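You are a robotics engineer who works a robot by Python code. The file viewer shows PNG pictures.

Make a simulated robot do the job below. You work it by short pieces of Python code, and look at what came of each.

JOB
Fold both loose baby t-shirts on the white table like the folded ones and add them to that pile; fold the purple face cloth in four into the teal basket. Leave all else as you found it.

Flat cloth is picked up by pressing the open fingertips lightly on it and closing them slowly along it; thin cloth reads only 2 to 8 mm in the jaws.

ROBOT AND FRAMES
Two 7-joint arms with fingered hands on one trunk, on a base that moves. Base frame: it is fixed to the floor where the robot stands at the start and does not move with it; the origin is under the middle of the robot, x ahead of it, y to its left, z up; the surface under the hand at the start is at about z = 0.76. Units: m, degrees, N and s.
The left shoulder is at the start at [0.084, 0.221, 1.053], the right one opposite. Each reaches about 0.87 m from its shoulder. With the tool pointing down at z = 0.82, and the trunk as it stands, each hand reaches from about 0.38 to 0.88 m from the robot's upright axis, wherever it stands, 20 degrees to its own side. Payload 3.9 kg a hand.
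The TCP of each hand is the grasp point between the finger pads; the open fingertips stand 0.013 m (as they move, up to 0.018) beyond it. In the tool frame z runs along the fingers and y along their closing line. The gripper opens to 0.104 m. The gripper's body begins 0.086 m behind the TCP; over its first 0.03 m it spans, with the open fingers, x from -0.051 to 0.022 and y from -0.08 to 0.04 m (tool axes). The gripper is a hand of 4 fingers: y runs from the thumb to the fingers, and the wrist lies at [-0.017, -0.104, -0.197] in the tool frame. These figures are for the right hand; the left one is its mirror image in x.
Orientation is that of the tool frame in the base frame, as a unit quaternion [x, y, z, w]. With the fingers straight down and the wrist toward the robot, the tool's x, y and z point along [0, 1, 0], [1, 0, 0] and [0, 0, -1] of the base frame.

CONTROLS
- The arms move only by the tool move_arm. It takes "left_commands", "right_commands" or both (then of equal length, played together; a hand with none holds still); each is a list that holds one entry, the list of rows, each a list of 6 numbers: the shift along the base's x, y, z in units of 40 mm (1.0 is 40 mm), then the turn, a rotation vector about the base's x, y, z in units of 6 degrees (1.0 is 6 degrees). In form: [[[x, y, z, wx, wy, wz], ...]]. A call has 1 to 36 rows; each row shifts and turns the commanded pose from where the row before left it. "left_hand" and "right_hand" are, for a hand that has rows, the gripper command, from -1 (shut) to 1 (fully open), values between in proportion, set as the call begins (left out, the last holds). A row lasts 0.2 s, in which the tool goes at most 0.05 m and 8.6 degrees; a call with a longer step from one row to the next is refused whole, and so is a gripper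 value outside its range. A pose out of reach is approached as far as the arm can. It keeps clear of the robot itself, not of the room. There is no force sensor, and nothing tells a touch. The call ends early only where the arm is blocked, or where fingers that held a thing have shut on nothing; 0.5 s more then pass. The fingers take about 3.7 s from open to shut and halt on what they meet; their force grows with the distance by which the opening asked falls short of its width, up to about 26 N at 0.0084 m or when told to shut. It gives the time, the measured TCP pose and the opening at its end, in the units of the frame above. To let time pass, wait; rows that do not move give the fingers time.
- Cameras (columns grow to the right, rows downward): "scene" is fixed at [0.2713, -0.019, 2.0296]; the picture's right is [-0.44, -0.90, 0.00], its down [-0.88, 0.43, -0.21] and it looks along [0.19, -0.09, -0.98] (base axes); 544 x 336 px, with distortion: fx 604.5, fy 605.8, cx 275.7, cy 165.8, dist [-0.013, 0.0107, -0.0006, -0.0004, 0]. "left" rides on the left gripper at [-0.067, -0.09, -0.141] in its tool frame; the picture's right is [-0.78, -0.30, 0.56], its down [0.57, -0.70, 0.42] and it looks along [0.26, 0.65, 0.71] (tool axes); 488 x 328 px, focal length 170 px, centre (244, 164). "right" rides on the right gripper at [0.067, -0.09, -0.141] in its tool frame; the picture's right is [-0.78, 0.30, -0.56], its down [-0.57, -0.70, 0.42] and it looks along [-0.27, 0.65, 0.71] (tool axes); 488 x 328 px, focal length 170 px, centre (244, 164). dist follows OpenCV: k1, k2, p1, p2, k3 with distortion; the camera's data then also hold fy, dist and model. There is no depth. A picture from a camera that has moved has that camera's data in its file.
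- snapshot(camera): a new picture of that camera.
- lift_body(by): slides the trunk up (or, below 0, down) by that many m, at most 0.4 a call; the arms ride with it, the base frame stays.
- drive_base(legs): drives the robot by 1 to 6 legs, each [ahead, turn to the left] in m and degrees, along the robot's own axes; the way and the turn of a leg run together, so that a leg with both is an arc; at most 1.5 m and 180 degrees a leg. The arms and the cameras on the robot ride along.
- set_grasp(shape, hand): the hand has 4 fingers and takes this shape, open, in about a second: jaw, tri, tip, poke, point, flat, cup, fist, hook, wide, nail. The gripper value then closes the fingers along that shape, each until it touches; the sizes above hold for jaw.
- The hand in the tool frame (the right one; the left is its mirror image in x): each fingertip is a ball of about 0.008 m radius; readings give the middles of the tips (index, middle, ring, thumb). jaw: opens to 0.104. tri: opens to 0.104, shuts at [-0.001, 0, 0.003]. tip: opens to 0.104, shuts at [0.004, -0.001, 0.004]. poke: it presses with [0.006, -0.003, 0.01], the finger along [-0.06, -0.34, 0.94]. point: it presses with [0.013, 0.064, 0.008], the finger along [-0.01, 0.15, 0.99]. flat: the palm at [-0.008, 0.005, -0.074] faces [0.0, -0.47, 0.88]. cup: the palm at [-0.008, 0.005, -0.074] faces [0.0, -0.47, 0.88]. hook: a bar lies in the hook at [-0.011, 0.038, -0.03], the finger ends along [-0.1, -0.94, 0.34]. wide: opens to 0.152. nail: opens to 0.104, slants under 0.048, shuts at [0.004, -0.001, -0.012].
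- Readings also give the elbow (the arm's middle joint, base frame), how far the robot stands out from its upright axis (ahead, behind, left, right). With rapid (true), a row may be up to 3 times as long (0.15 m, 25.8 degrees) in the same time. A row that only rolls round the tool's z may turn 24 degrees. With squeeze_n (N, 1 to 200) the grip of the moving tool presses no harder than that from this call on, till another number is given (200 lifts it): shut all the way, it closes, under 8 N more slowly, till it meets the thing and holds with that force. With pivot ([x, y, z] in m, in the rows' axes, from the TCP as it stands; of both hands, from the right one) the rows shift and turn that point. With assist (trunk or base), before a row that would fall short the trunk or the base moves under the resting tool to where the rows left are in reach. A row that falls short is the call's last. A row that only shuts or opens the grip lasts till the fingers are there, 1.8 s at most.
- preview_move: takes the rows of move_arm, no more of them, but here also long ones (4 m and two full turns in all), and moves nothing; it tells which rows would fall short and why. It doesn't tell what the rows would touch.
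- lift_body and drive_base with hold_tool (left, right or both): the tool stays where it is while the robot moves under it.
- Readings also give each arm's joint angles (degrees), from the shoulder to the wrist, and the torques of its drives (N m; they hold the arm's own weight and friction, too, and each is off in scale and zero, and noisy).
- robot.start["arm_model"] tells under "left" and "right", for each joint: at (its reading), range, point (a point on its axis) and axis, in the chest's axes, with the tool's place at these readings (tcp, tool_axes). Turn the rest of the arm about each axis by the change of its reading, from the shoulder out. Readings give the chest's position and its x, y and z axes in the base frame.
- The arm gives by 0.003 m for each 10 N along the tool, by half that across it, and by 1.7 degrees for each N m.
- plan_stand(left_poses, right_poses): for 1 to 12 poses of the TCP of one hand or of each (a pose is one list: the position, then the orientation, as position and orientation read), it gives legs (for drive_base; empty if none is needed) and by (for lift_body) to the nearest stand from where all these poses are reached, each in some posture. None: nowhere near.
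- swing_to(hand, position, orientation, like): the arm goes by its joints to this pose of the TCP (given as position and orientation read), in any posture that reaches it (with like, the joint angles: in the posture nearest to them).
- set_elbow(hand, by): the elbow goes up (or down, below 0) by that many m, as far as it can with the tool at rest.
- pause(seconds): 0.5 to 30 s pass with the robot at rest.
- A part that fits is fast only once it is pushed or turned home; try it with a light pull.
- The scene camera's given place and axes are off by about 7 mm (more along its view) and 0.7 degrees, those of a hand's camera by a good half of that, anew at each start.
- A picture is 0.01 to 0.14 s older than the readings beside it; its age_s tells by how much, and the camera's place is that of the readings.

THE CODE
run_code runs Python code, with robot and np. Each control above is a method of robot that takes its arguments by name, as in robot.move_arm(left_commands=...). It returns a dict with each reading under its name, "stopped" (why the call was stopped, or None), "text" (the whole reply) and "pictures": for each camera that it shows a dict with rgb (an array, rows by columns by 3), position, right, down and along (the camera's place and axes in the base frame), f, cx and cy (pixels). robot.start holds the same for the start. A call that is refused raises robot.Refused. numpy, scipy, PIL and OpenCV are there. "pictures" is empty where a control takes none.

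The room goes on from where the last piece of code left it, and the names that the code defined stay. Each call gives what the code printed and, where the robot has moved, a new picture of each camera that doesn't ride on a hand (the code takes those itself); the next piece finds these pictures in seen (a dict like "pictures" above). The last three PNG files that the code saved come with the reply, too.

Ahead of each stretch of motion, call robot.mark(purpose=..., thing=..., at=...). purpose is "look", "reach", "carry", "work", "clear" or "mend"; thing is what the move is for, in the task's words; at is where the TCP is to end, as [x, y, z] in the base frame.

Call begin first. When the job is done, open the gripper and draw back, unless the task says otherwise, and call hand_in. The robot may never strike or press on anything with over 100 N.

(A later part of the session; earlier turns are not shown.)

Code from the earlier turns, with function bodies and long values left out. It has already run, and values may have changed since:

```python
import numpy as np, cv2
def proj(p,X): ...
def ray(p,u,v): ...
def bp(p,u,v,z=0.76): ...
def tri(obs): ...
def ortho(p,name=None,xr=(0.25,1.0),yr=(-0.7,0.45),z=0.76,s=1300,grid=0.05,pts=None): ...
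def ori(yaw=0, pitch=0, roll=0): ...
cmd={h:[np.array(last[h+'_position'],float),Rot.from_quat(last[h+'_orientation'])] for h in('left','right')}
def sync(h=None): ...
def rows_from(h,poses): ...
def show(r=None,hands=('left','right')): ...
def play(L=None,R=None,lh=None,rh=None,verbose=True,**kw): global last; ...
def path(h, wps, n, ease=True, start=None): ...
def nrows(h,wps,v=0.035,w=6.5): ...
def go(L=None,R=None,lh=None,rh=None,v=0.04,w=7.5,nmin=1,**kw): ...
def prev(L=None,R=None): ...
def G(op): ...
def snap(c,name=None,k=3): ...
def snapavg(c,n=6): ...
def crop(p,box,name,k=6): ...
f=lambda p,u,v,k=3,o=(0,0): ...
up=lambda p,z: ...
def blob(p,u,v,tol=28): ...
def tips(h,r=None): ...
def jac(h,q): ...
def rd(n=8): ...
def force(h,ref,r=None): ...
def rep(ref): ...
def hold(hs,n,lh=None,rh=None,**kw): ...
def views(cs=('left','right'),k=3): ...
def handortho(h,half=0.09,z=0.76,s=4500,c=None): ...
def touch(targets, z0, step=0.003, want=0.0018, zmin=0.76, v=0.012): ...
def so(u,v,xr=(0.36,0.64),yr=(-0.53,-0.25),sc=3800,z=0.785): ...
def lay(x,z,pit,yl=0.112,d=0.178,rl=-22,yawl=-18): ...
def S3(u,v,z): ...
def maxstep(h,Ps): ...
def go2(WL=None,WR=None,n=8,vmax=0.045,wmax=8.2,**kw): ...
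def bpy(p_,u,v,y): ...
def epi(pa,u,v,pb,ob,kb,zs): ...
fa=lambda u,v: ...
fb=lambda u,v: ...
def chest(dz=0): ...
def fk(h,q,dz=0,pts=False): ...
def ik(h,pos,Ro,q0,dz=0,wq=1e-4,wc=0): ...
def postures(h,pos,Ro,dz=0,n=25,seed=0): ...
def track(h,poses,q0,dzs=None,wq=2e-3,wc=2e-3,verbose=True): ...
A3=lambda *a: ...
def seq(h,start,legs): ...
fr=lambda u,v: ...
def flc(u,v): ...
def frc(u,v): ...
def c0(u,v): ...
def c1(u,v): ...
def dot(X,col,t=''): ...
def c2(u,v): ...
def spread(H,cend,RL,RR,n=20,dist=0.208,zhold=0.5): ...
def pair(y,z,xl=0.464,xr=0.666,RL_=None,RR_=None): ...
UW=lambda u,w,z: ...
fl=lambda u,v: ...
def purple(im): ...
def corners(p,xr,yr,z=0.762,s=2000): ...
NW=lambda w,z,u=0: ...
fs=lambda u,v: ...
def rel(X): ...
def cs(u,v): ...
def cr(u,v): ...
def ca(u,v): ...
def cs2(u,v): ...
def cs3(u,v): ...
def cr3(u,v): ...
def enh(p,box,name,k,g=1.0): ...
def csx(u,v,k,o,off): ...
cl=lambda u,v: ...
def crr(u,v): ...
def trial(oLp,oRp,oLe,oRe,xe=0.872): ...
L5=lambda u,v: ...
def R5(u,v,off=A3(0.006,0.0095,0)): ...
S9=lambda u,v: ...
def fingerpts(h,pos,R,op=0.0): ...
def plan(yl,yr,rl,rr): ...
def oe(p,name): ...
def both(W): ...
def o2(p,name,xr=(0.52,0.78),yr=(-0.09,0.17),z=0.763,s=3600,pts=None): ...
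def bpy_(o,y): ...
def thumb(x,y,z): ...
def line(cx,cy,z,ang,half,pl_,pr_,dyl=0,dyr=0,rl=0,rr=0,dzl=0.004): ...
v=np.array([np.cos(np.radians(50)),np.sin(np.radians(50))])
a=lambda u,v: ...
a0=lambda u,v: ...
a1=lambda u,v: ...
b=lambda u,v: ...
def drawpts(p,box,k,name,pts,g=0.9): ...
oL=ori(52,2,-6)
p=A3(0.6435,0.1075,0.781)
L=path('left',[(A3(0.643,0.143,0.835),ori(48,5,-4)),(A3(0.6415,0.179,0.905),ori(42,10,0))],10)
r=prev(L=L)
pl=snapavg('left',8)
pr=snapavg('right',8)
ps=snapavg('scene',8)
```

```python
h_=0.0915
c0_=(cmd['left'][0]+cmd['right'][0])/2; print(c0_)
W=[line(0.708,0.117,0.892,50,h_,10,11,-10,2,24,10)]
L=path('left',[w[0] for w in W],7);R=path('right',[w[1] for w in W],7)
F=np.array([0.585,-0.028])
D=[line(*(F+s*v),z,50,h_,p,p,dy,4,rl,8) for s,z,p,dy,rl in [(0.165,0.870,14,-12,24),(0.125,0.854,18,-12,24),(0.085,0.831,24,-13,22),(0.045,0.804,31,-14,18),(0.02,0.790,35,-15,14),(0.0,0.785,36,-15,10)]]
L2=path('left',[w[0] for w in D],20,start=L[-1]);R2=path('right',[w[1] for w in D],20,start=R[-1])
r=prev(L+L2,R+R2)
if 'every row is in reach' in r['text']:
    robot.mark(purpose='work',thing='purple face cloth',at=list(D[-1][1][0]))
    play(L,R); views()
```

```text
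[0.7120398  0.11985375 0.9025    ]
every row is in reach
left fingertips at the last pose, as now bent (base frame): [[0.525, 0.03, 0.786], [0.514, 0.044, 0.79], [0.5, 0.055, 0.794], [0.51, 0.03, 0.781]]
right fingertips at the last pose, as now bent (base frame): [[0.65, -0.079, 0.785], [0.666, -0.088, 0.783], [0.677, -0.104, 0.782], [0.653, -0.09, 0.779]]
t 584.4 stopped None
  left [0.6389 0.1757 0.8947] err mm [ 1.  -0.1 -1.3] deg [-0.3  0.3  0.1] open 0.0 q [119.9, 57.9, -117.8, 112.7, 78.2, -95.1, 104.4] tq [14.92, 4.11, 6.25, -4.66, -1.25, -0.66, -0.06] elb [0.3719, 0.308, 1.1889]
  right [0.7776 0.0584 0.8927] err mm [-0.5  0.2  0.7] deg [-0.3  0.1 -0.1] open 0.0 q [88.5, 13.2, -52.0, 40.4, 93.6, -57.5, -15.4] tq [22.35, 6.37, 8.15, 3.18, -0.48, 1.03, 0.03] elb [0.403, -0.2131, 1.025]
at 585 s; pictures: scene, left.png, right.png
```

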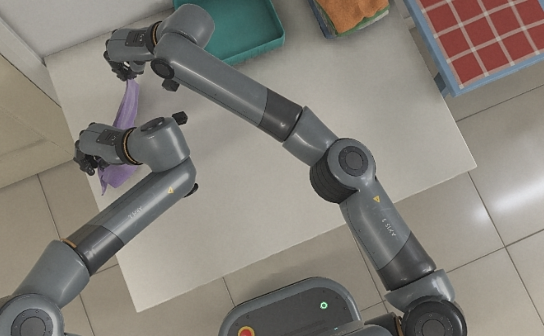

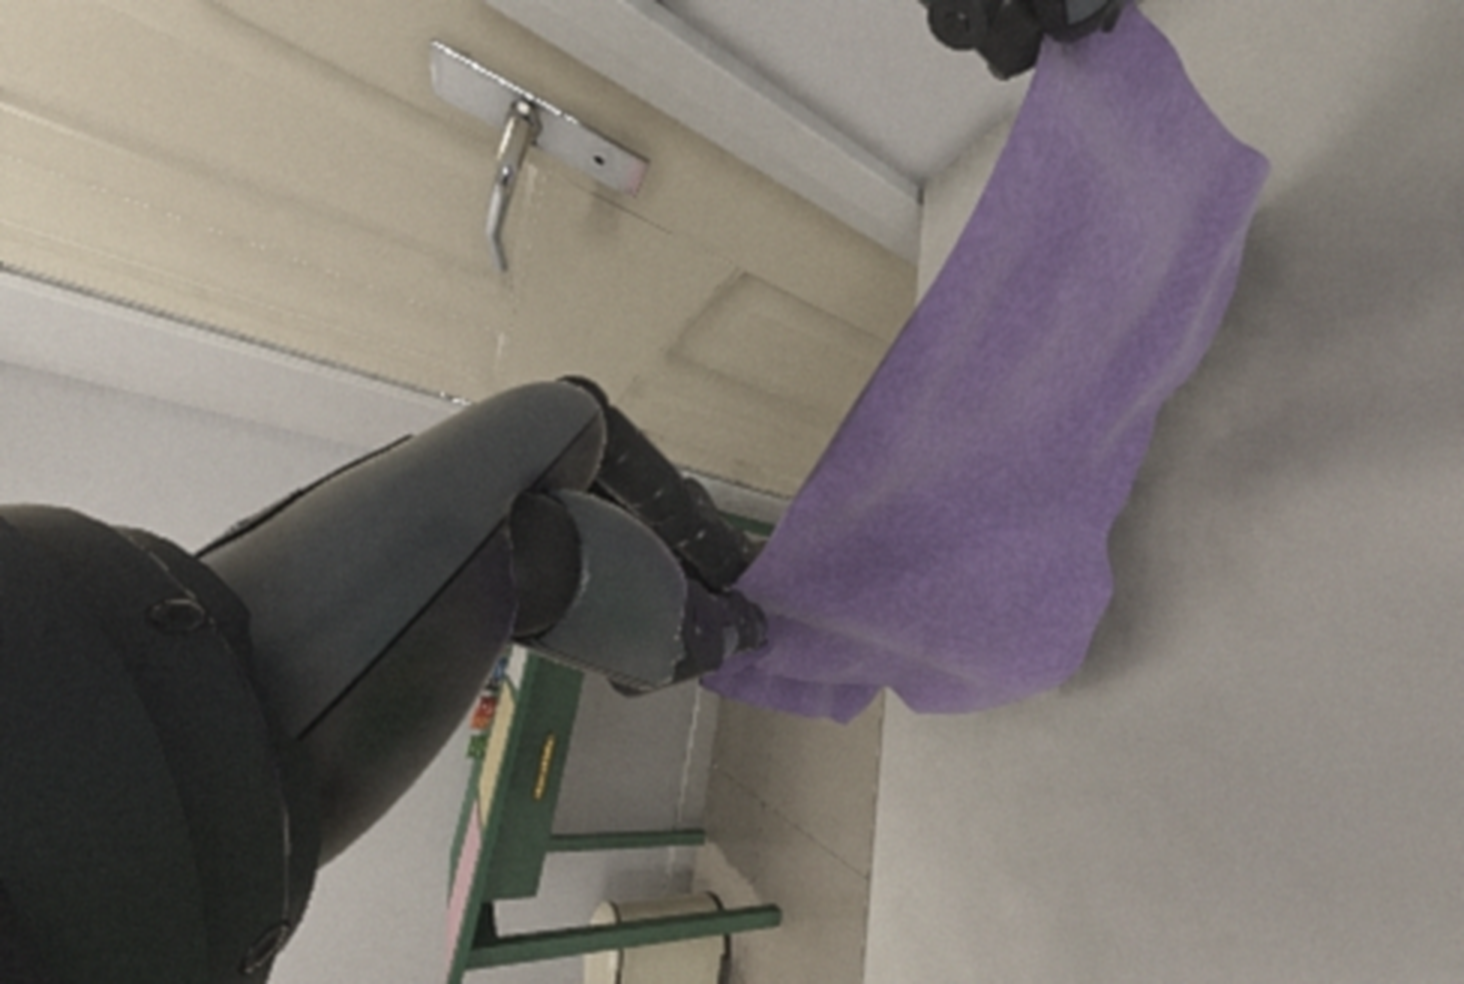

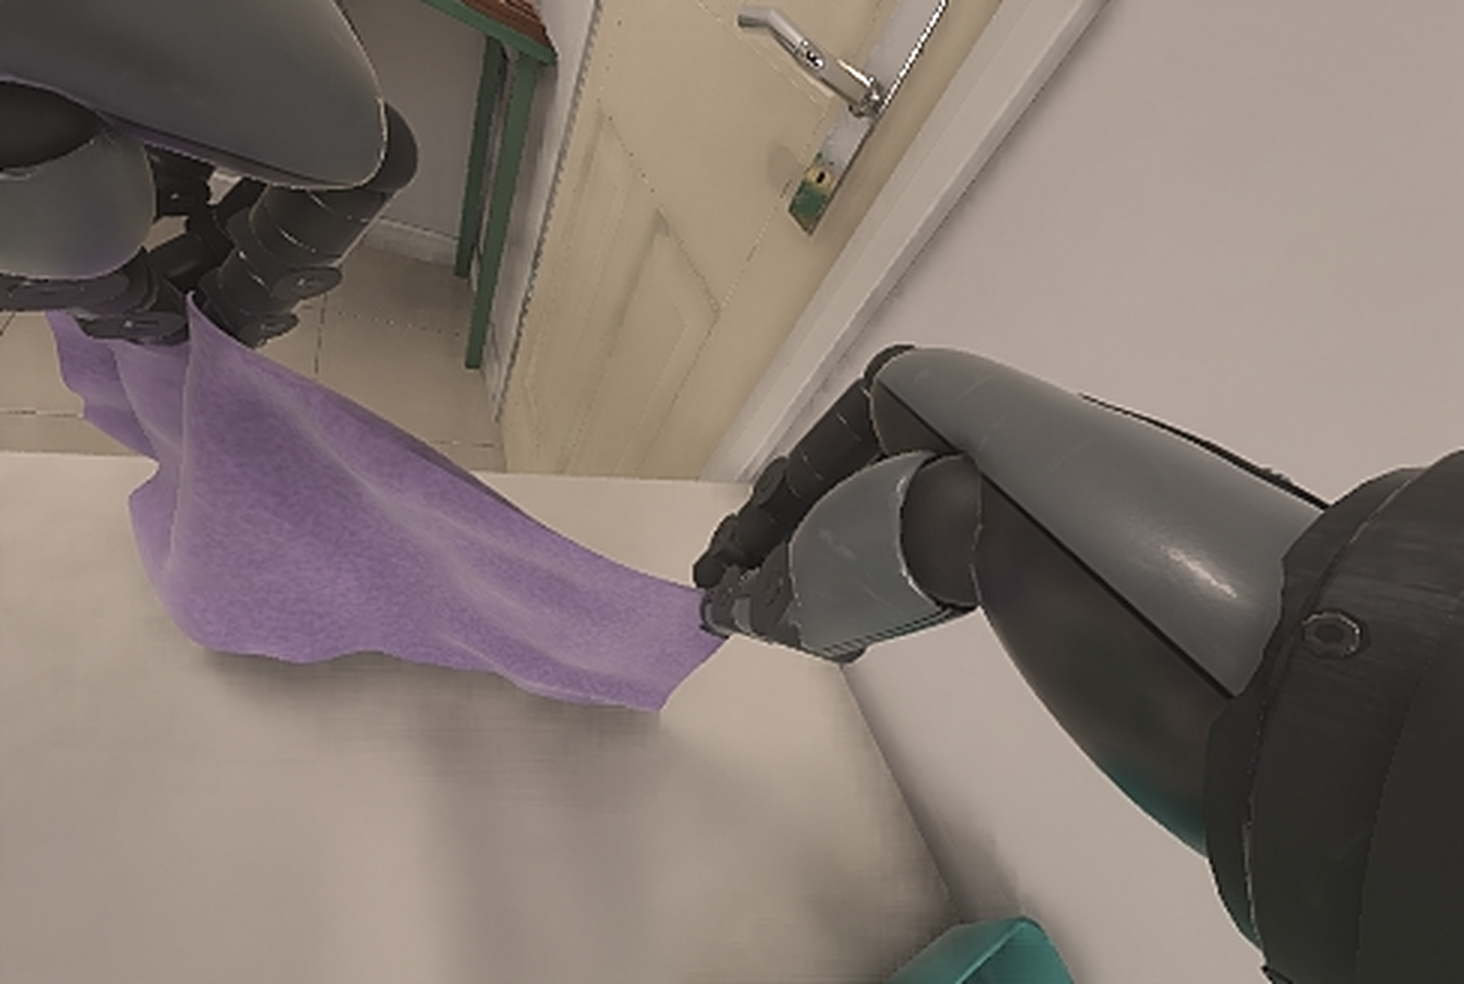

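```python
h_=0.0935
D=[line(*(F+s*v),z,50,h_,p,p,dy,4,rl,8) for s,z,p,dy,rl in [(0.165,0.868,14,-11,26),(0.125,0.853,18,-11,26),(0.085,0.832,24,-11,25),(0.045,0.806,31,-11,22)]]
L2=path('left',[w[0] for w in D],15);R2=path('right',[w[1] for w in D],15)
r=prev(L2,R2)
if 'every row is in reach' in r['text']:
    play(L2,R2); views()
    ps=snapavg('scene',6); o2(ps,'c.png',xr=(0.44,0.80),yr=(-0.14,0.22),s=2600,z=0.765)
```

```text
every row is in reach
left fingertips at the last pose, as now bent (base frame): [[0.552, 0.067, 0.805], [0.541, 0.079, 0.812], [0.526, 0.088, 0.821], [0.536, 0.066, 0.803]]
right fingertips at the last pose, as now bent (base frame): [[0.681, -0.046, 0.806], [0.696, -0.055, 0.803], [0.708, -0.071, 0.803], [0.683, -0.058, 0.8]]
t 588.1 stopped None
  left [0.5427 0.0666 0.8089] err mm [ 0.4  0.  -1.1] deg [-0.   0.4  0.3] open 0.0 q [121.3, 28.8, -122.4, 125.0, 77.1, -103.2, 141.7] tq [12.66, 6.45, 3.89, -2.87, -0.5, -1.32, -0.07] elb [0.402, 0.167, 1.1789]
  right [ 0.6841 -0.0541  0.8075] err mm [-1.5 -0.5  1.5] deg [-0.3  0.2 -0.2] open 0.0 q [50.7, 48.5, -49.7, 99.6, 86.2, -29.6, -9.6] tq [18.33, 4.84, 14.22, 2.8, -0.9, 1.29, 0.02] elb [0.305, -0.4232, 0.913]
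at 588 s; pictures: scene, left.png, right.png, c.png
```

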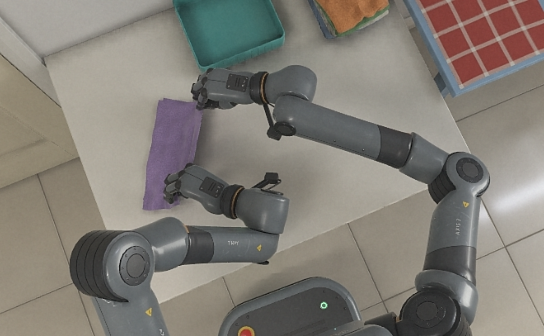

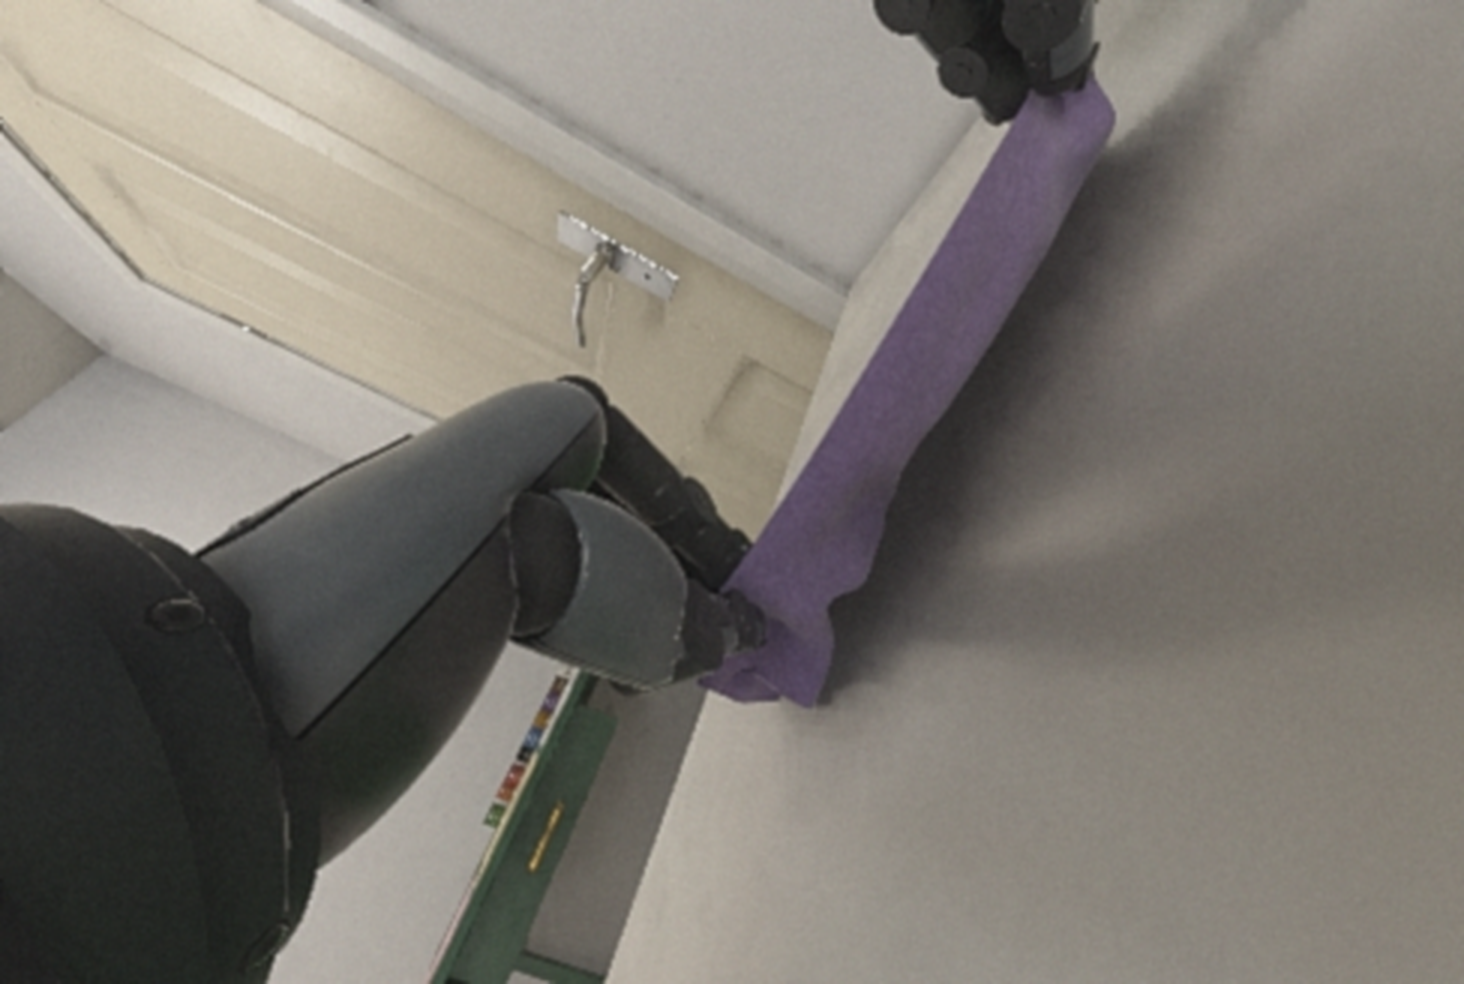

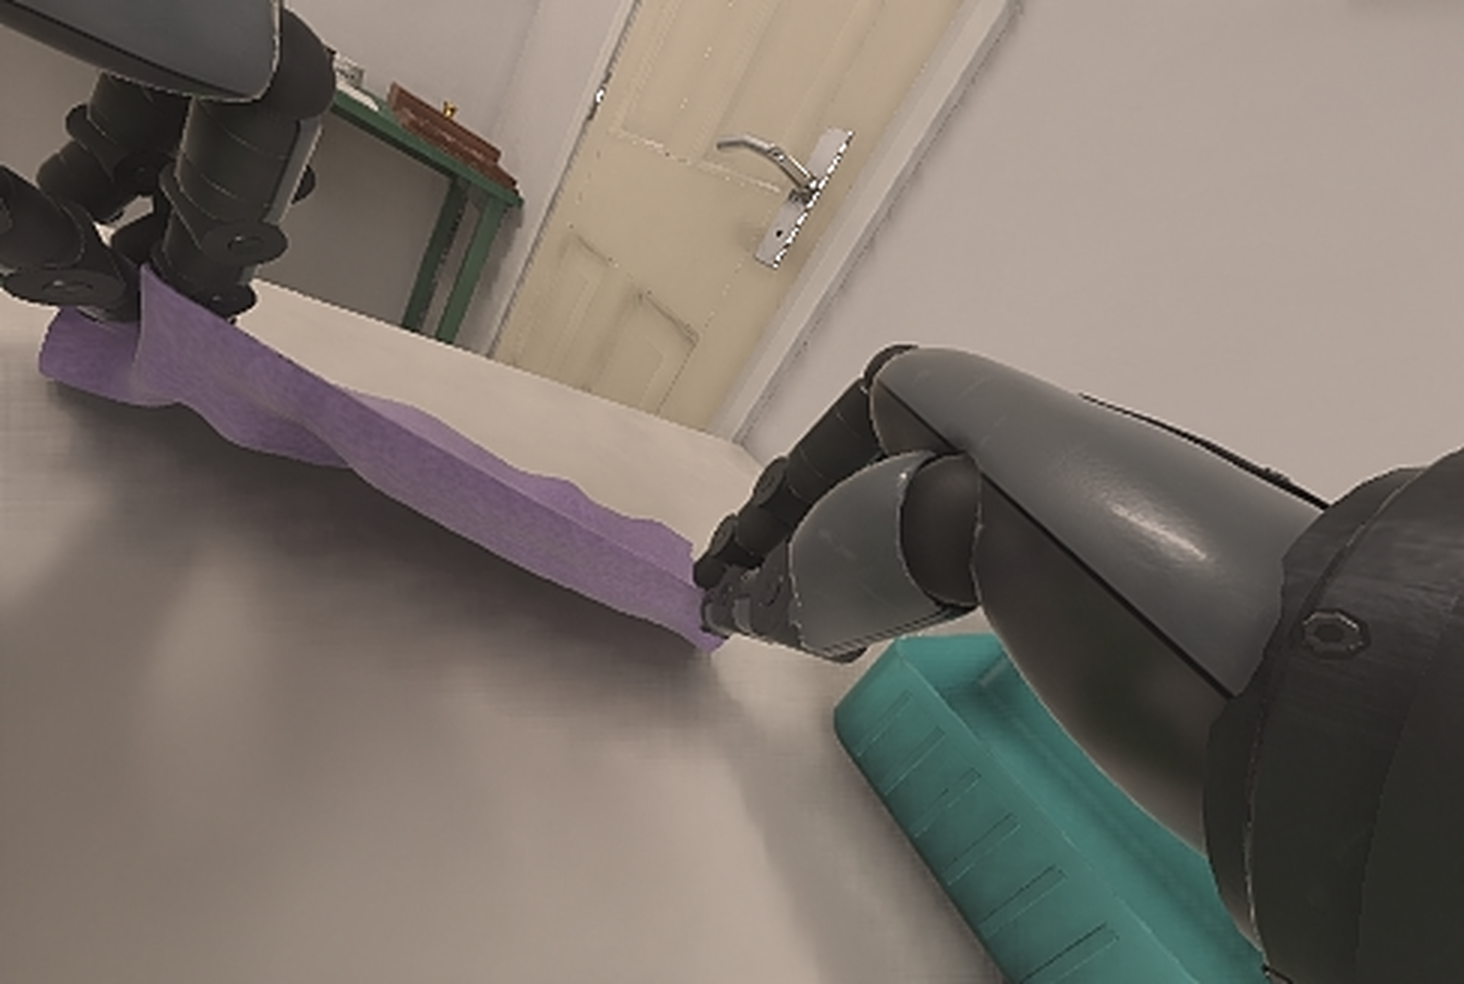

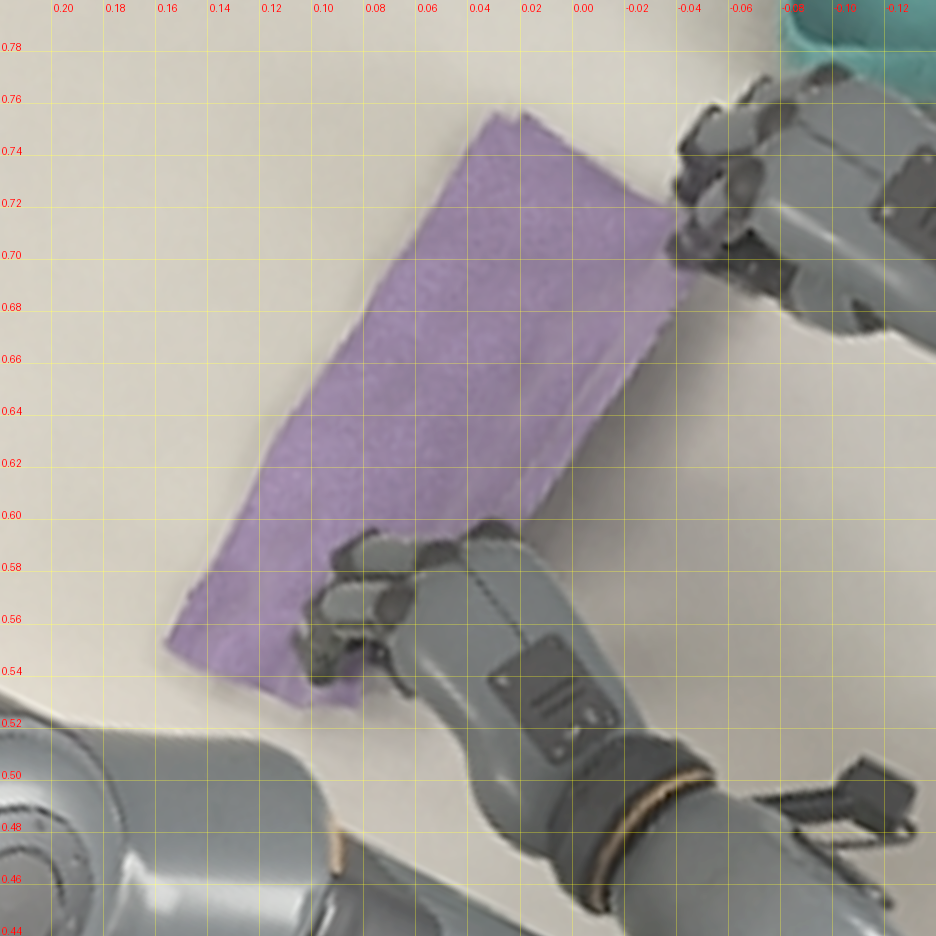

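```python
D=[line(*(F+s*v),z,50,h_,p,p,dy,4,rl,5) for s,z,p,dy,rl in [(0.018,0.791,34,-13,16),(-0.006,0.783,34,-15,10)]]
L2=path('left',[w[0] for w in D],7);R2=path('right',[w[1] for w in D],7)
E=[line(*(F+s*v),z,50,h_,p,p,dy,2,rl,0) for s,z,p,dy,rl in [(-0.022,0.786,16,-16,4),(-0.05,0.783,4,-18,0),(-0.06,0.83,4,-25,0)]]
L3=path('left',[w[0] for w in E],12,start=L2[-1]);R3=path('right',[w[1] for w in E],12,start=R2[-1])
r=prev(L2+L3,R2+R3)
if 'every row is in reach' in r['text']:
    play(L2,R2)
    hold('lr',1,G(0.022),G(0.022),verbose=False)
    views()
    ps=snapavg('scene',6); o2(ps,'c.png',xr=(0.44,0.80),yr=(-0.14,0.22),s=2600,z=0.765)
```

```text
every row is in reach
left fingertips at the last pose, as now bent (base frame): [[0.483, -0.018, 0.828], [0.475, -0.002, 0.829], [0.464, 0.013, 0.833], [0.467, -0.015, 0.83]]
right fingertips at the last pose, as now bent (base frame): [[0.613, -0.128, 0.827], [0.628, -0.138, 0.827], [0.64, -0.152, 0.831], [0.614, -0.141, 0.827]]
t 589.9 stopped None
  left [0.5101 0.0274 0.7859] err mm [ 0.6 -0.1 -1.1] deg [-0.1  0.3  0. ] open 0.0 q [122.5, 20.2, -122.4, 129.4, 74.8, -102.5, 161.4] tq [11.58, 6.8, 3.18, -1.88, -0.13, -1.15, -0.16] elb [0.3962, 0.124, 1.1718]
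  right [ 0.6511 -0.0928  0.7844] err mm [-1.7 -0.1  1.4] deg [-0.3  0.4 -0.2] open 0.0 q [41.9, 56.5, -47.6, 107.9, 89.3, -23.6, -16.8] tq [15.68, 7.03, 14.92, 2.8, -1.14, 1.55, -0.08] elb [0.2599, -0.457, 0.9071]
at 591 s; pictures: scene, left.png, right.png, c.png
```

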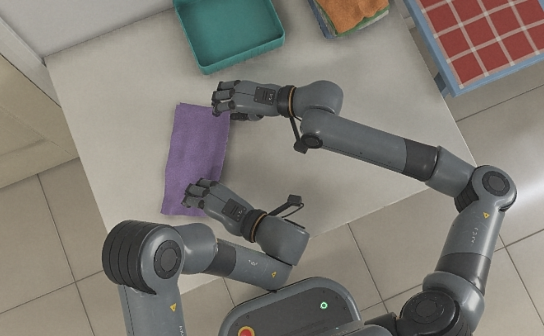

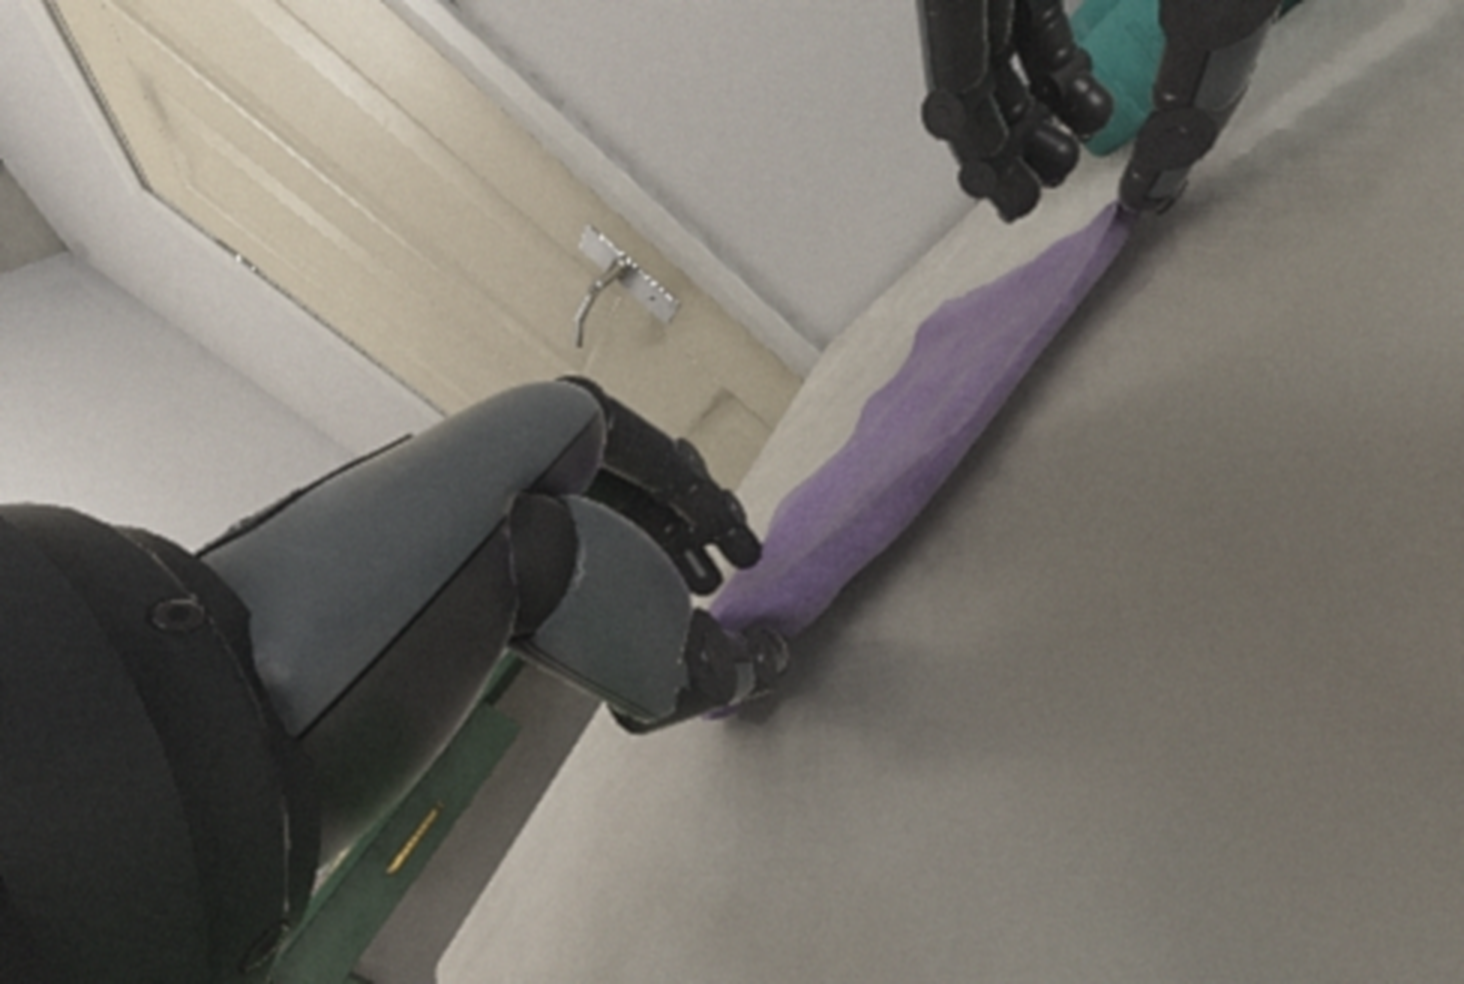

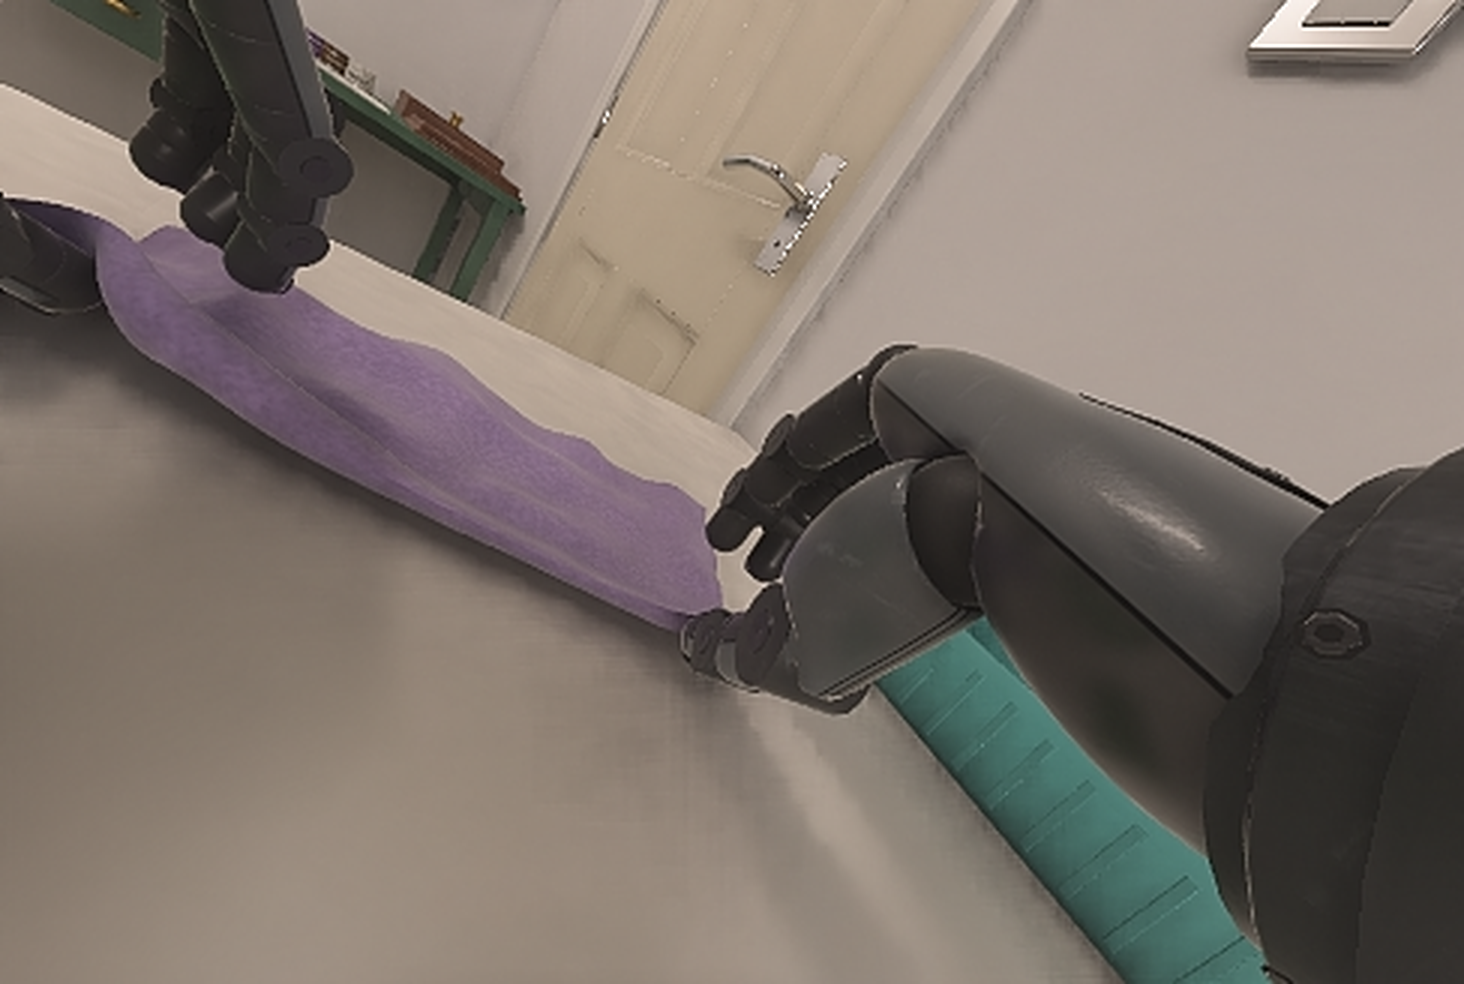

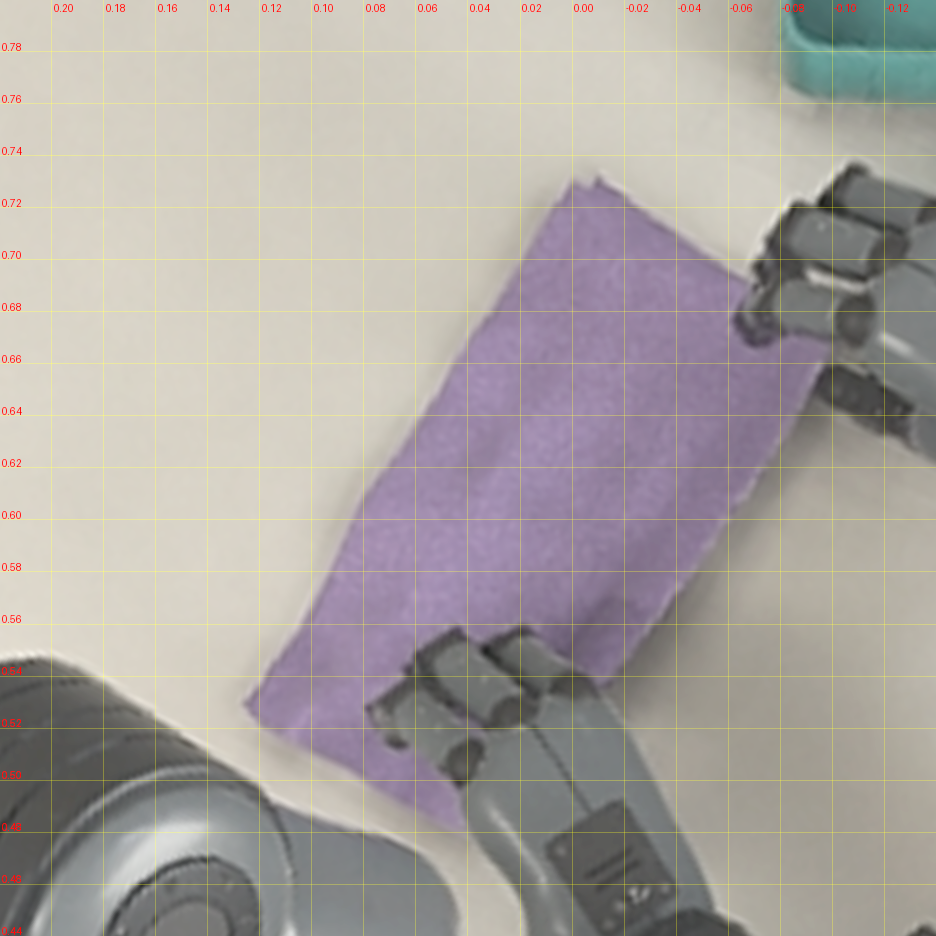

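```python
pL=cmd['left'][0].copy(); pR=cmd['right'][0].copy(); v3=np.r_[v,0]
L3=path('left',[(pL-0.03*v3+[0,0,0.002],ori(34,26,6)),(pL-0.04*v3+[0,0,0.04],ori(25,18,2)),(A3(0.50,0.02,0.88),ori(0,12,-4))],12)
R3=path('right',[(pR-0.02*v3+[0,0,0.006],ori(52,28,4)),(pR-0.04*v3+[-0.01,0,0.045],ori(42,18,3)),(A3(0.60,-0.13,0.88),ori(20,10,3))],12)
r=prev(L3,R3)
if 'every row is in reach' in r['text']:
    robot.mark(purpose='reach',thing='purple face cloth',at=[0.575,-0.03,0.77])
    play(L3,R3,G(0.034),G(0.034))
    pl=snapavg('left',6); pr=snapavg('right',6); ps=snapavg('scene',6)
    for p_,n_ in ((pl,'a.png'),(pr,'b.png'),(ps,'c.png')): o2(p_,n_,xr=(0.43,0.77),yr=(-0.16,0.18),s=2800,z=0.764)
```

```text
left hand would fall short: row 7, 8, 9, 10, 11, 12 (row 7: joint 4 at its end (1 is at the shoulder); short by 0.005 m and 2.0 degrees; another posture of the arm reaches the last pose; with assist the robot looks for a place from which the rows are in reach)
left fingertips at the last pose, as now bent (base frame): [[0.52, 0.012, 0.88], [0.52, 0.031, 0.878], [0.519, 0.051, 0.881], [0.481, 0.019, 0.872]]
right fingertips at the last pose, as now bent (base frame): [[0.615, -0.116, 0.881], [0.621, -0.134, 0.88], [0.627, -0.153, 0.882], [0.581, -0.136, 0.875]]
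at 591 s; pictures: scene
```

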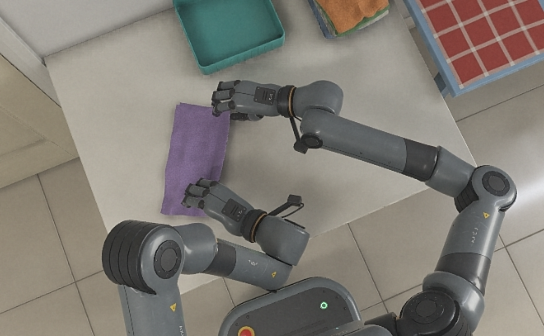

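```python
L3=path('left',[(pL-0.028*v3+[0,0,0.003],ori(34,22,8)),(pL-0.032*v3+[0,0,0.04],ori(26,8,6)),(A3(0.55,0.04,0.865),ori(0,2,2)),(A3(0.63,0.10,0.88),ori(-36,2,-5))],17)
R3=path('right',[(pR-0.02*v3+[0,0,0.006],ori(52,28,4)),(pR-0.04*v3+[-0.01,0,0.045],ori(40,16,3)),(A3(0.585,-0.115,0.865),ori(15,6,4)),(A3(0.555,-0.10,0.875),ori(-8,2,6))],17)
r=prev(L3,R3)
if 'every row is in reach' in r['text']:
    robot.mark(purpose='reach',thing='purple face cloth',at=[0.575,-0.03,0.77])
    play(L3,R3,G(0.034),G(0.034))
    pl=snapavg('left',6); pr=snapavg('right',6); ps=snapavg('scene',6)
    for p_,n_ in ((pl,'a.png'),(pr,'b.png'),(ps,'c.png')): o2(p_,n_,xr=(0.43,0.77),yr=(-0.16,0.18),s=2800,z=0.764)
```

```text
every row is in reach
left fingertips at the last pose, as now bent (base frame): [[0.641, 0.082, 0.876], [0.652, 0.098, 0.875], [0.664, 0.114, 0.877], [0.613, 0.111, 0.876]]
right fingertips at the last pose, as now bent (base frame): [[0.574, -0.095, 0.874], [0.571, -0.113, 0.872], [0.568, -0.133, 0.873], [0.534, -0.097, 0.873]]
t 595.0 stopped None
  left [0.6301 0.1008 0.8784] err mm [ 0.1  0.8 -1.6] deg [ 0.3  0.2 -0.4] open 0.0331 q [120.1, 82.6, -119.8, 121.6, 95.7, -31.2, 30.0] tq [12.59, 0.15, 7.72, -4.49, -0.8, 0.59, -0.07] elb [0.3001, 0.408, 1.1701]
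  right [ 0.5537 -0.0997  0.8768] err mm [-1.3  0.3  1.8] deg [-0.2  0.2  0.1] open 0.0319 q [59.6, 53.5, -52.0, 132.7, 45.5, -94.9, 85.7] tq [14.24, 4.33, 12.28, 0.95, -1.84, 0.42, -0.02] elb [0.3151, -0.4321, 0.959]
at 595 s; pictures: scene, a.png, b.png, c.png
```

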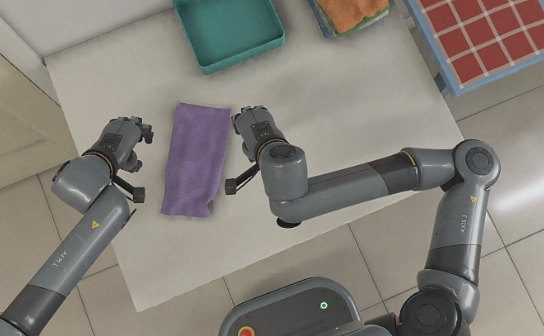

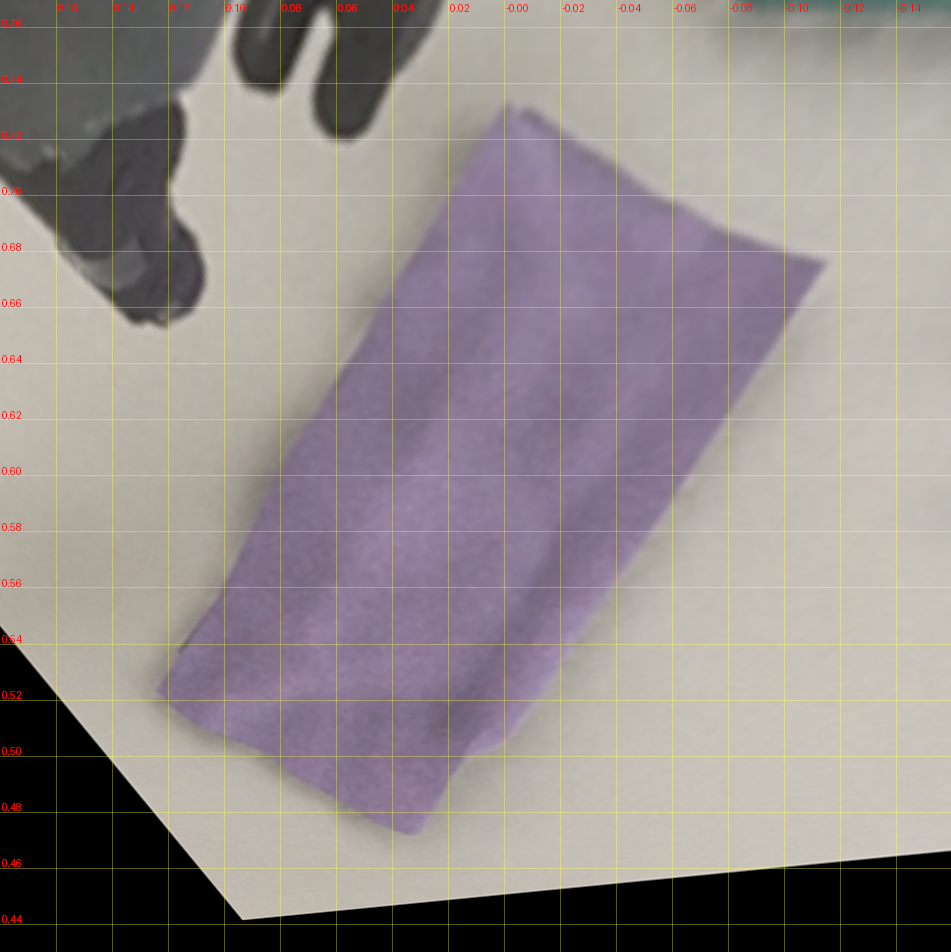

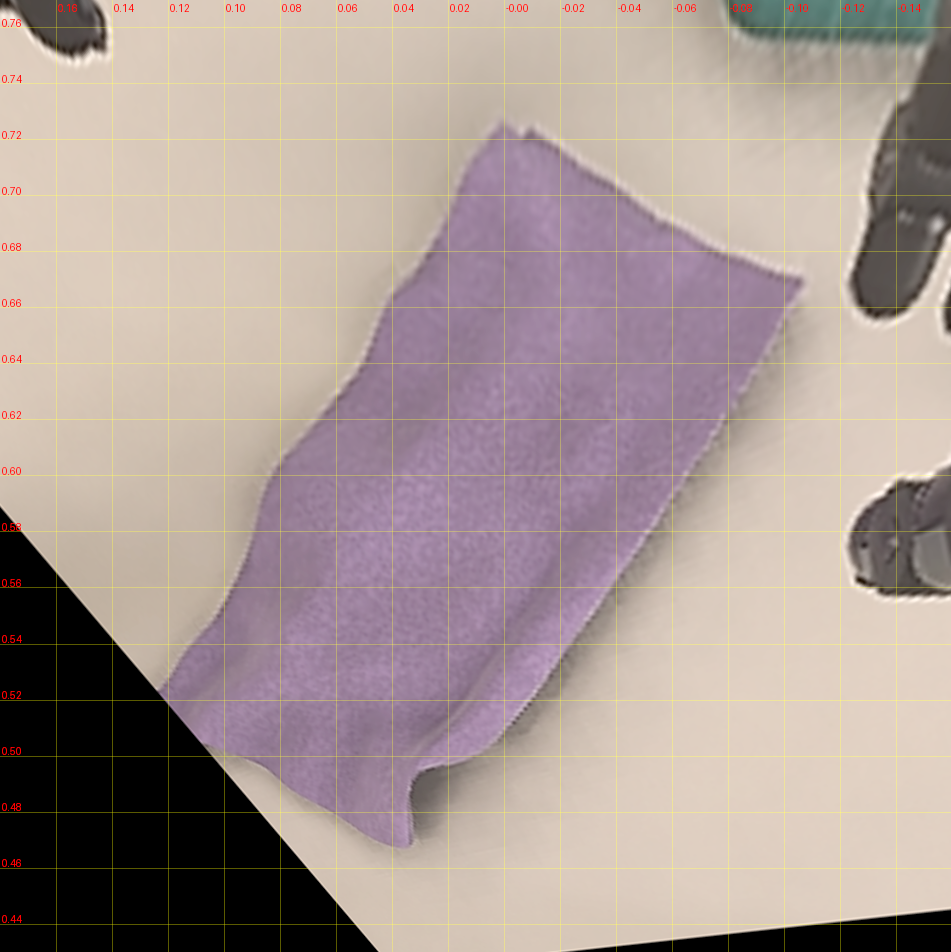

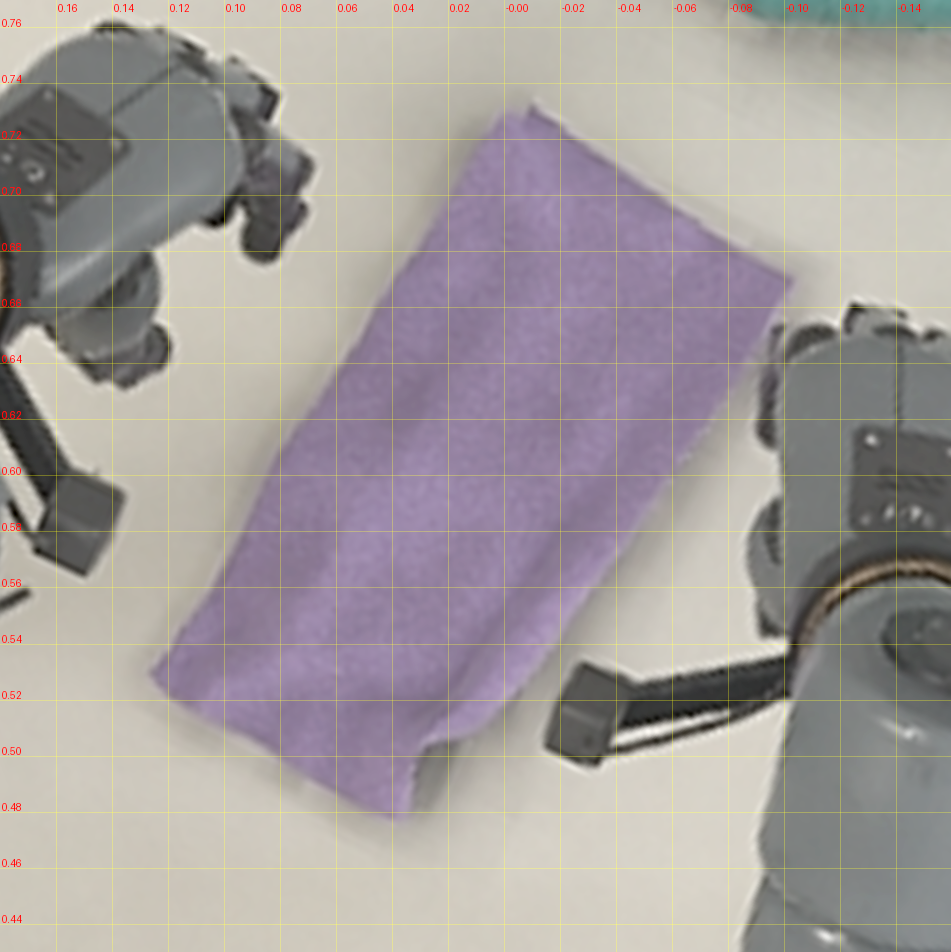

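```python
enh(pl,(230,120,430,328),'a.png',5,0.9); enh(pr,(0,120,240,328),'b.png',5,0.9)
a=lambda u,v:f(pl,u,v,5,(230,120)); b=lambda u,v:f(pr,u,v,5,(0,120))
for p_ in (pl,pr,ps): print(corners(p_,(0.43,0.77),(-0.16,0.18),0.764,3000))
```

```text
(array([[ 0.7313, -0.0027],
       [ 0.6063,  0.0783],
       [ 0.558 ,  0.1013],
       [ 0.524 ,  0.1237],
       [ 0.5127,  0.112 ],
       [ 0.472 ,  0.034 ],
       [ 0.4973,  0.0157],
       [ 0.5037,  0.0017],
       [ 0.5183, -0.011 ],
       [ 0.6733, -0.1127],
       [ 0.6997, -0.0537]]), 0.029652833333333333)
(array([[ 0.7247, -0.001 ],
       [ 0.7103,  0.013 ],
       [ 0.6353,  0.0527],
       [ 0.603 ,  0.0807],
       [ 0.5553,  0.0987],
       [ 0.5233,  0.1233],
       [ 0.5047,  0.108 ],
       [ 0.497 ,  0.0863],
       [ 0.4677,  0.0383],
       [ 0.4697,  0.0333],
       [ 0.4937,  0.031 ],
       [ 0.502 ,  0.0077],
       [ 0.518 , -0.0077],
       [ 0.608 , -0.0707],
       [ 0.6673, -0.1057],
       [ 0.69  , -0.056 ],
       [ 0.7177, -0.018 ]]), 0.02807538888888889)
(array([[ 0.731 , -0.0117],
       [ 0.73  ,  0.    ],
       [ 0.6073,  0.0813],
       [ 0.5593,  0.104 ],
       [ 0.53  ,  0.1257],
       [ 0.5167,  0.1127],
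       [ 0.477 ,  0.0397],
       [ 0.48  ,  0.0337],
       [ 0.502 ,  0.0293],
       [ 0.509 ,  0.0093],
       [ 0.534 , -0.014 ],
       [ 0.6673, -0.1033]]), 0.02816711111111111)
at 595 s; pictures: a.png, b.png
```

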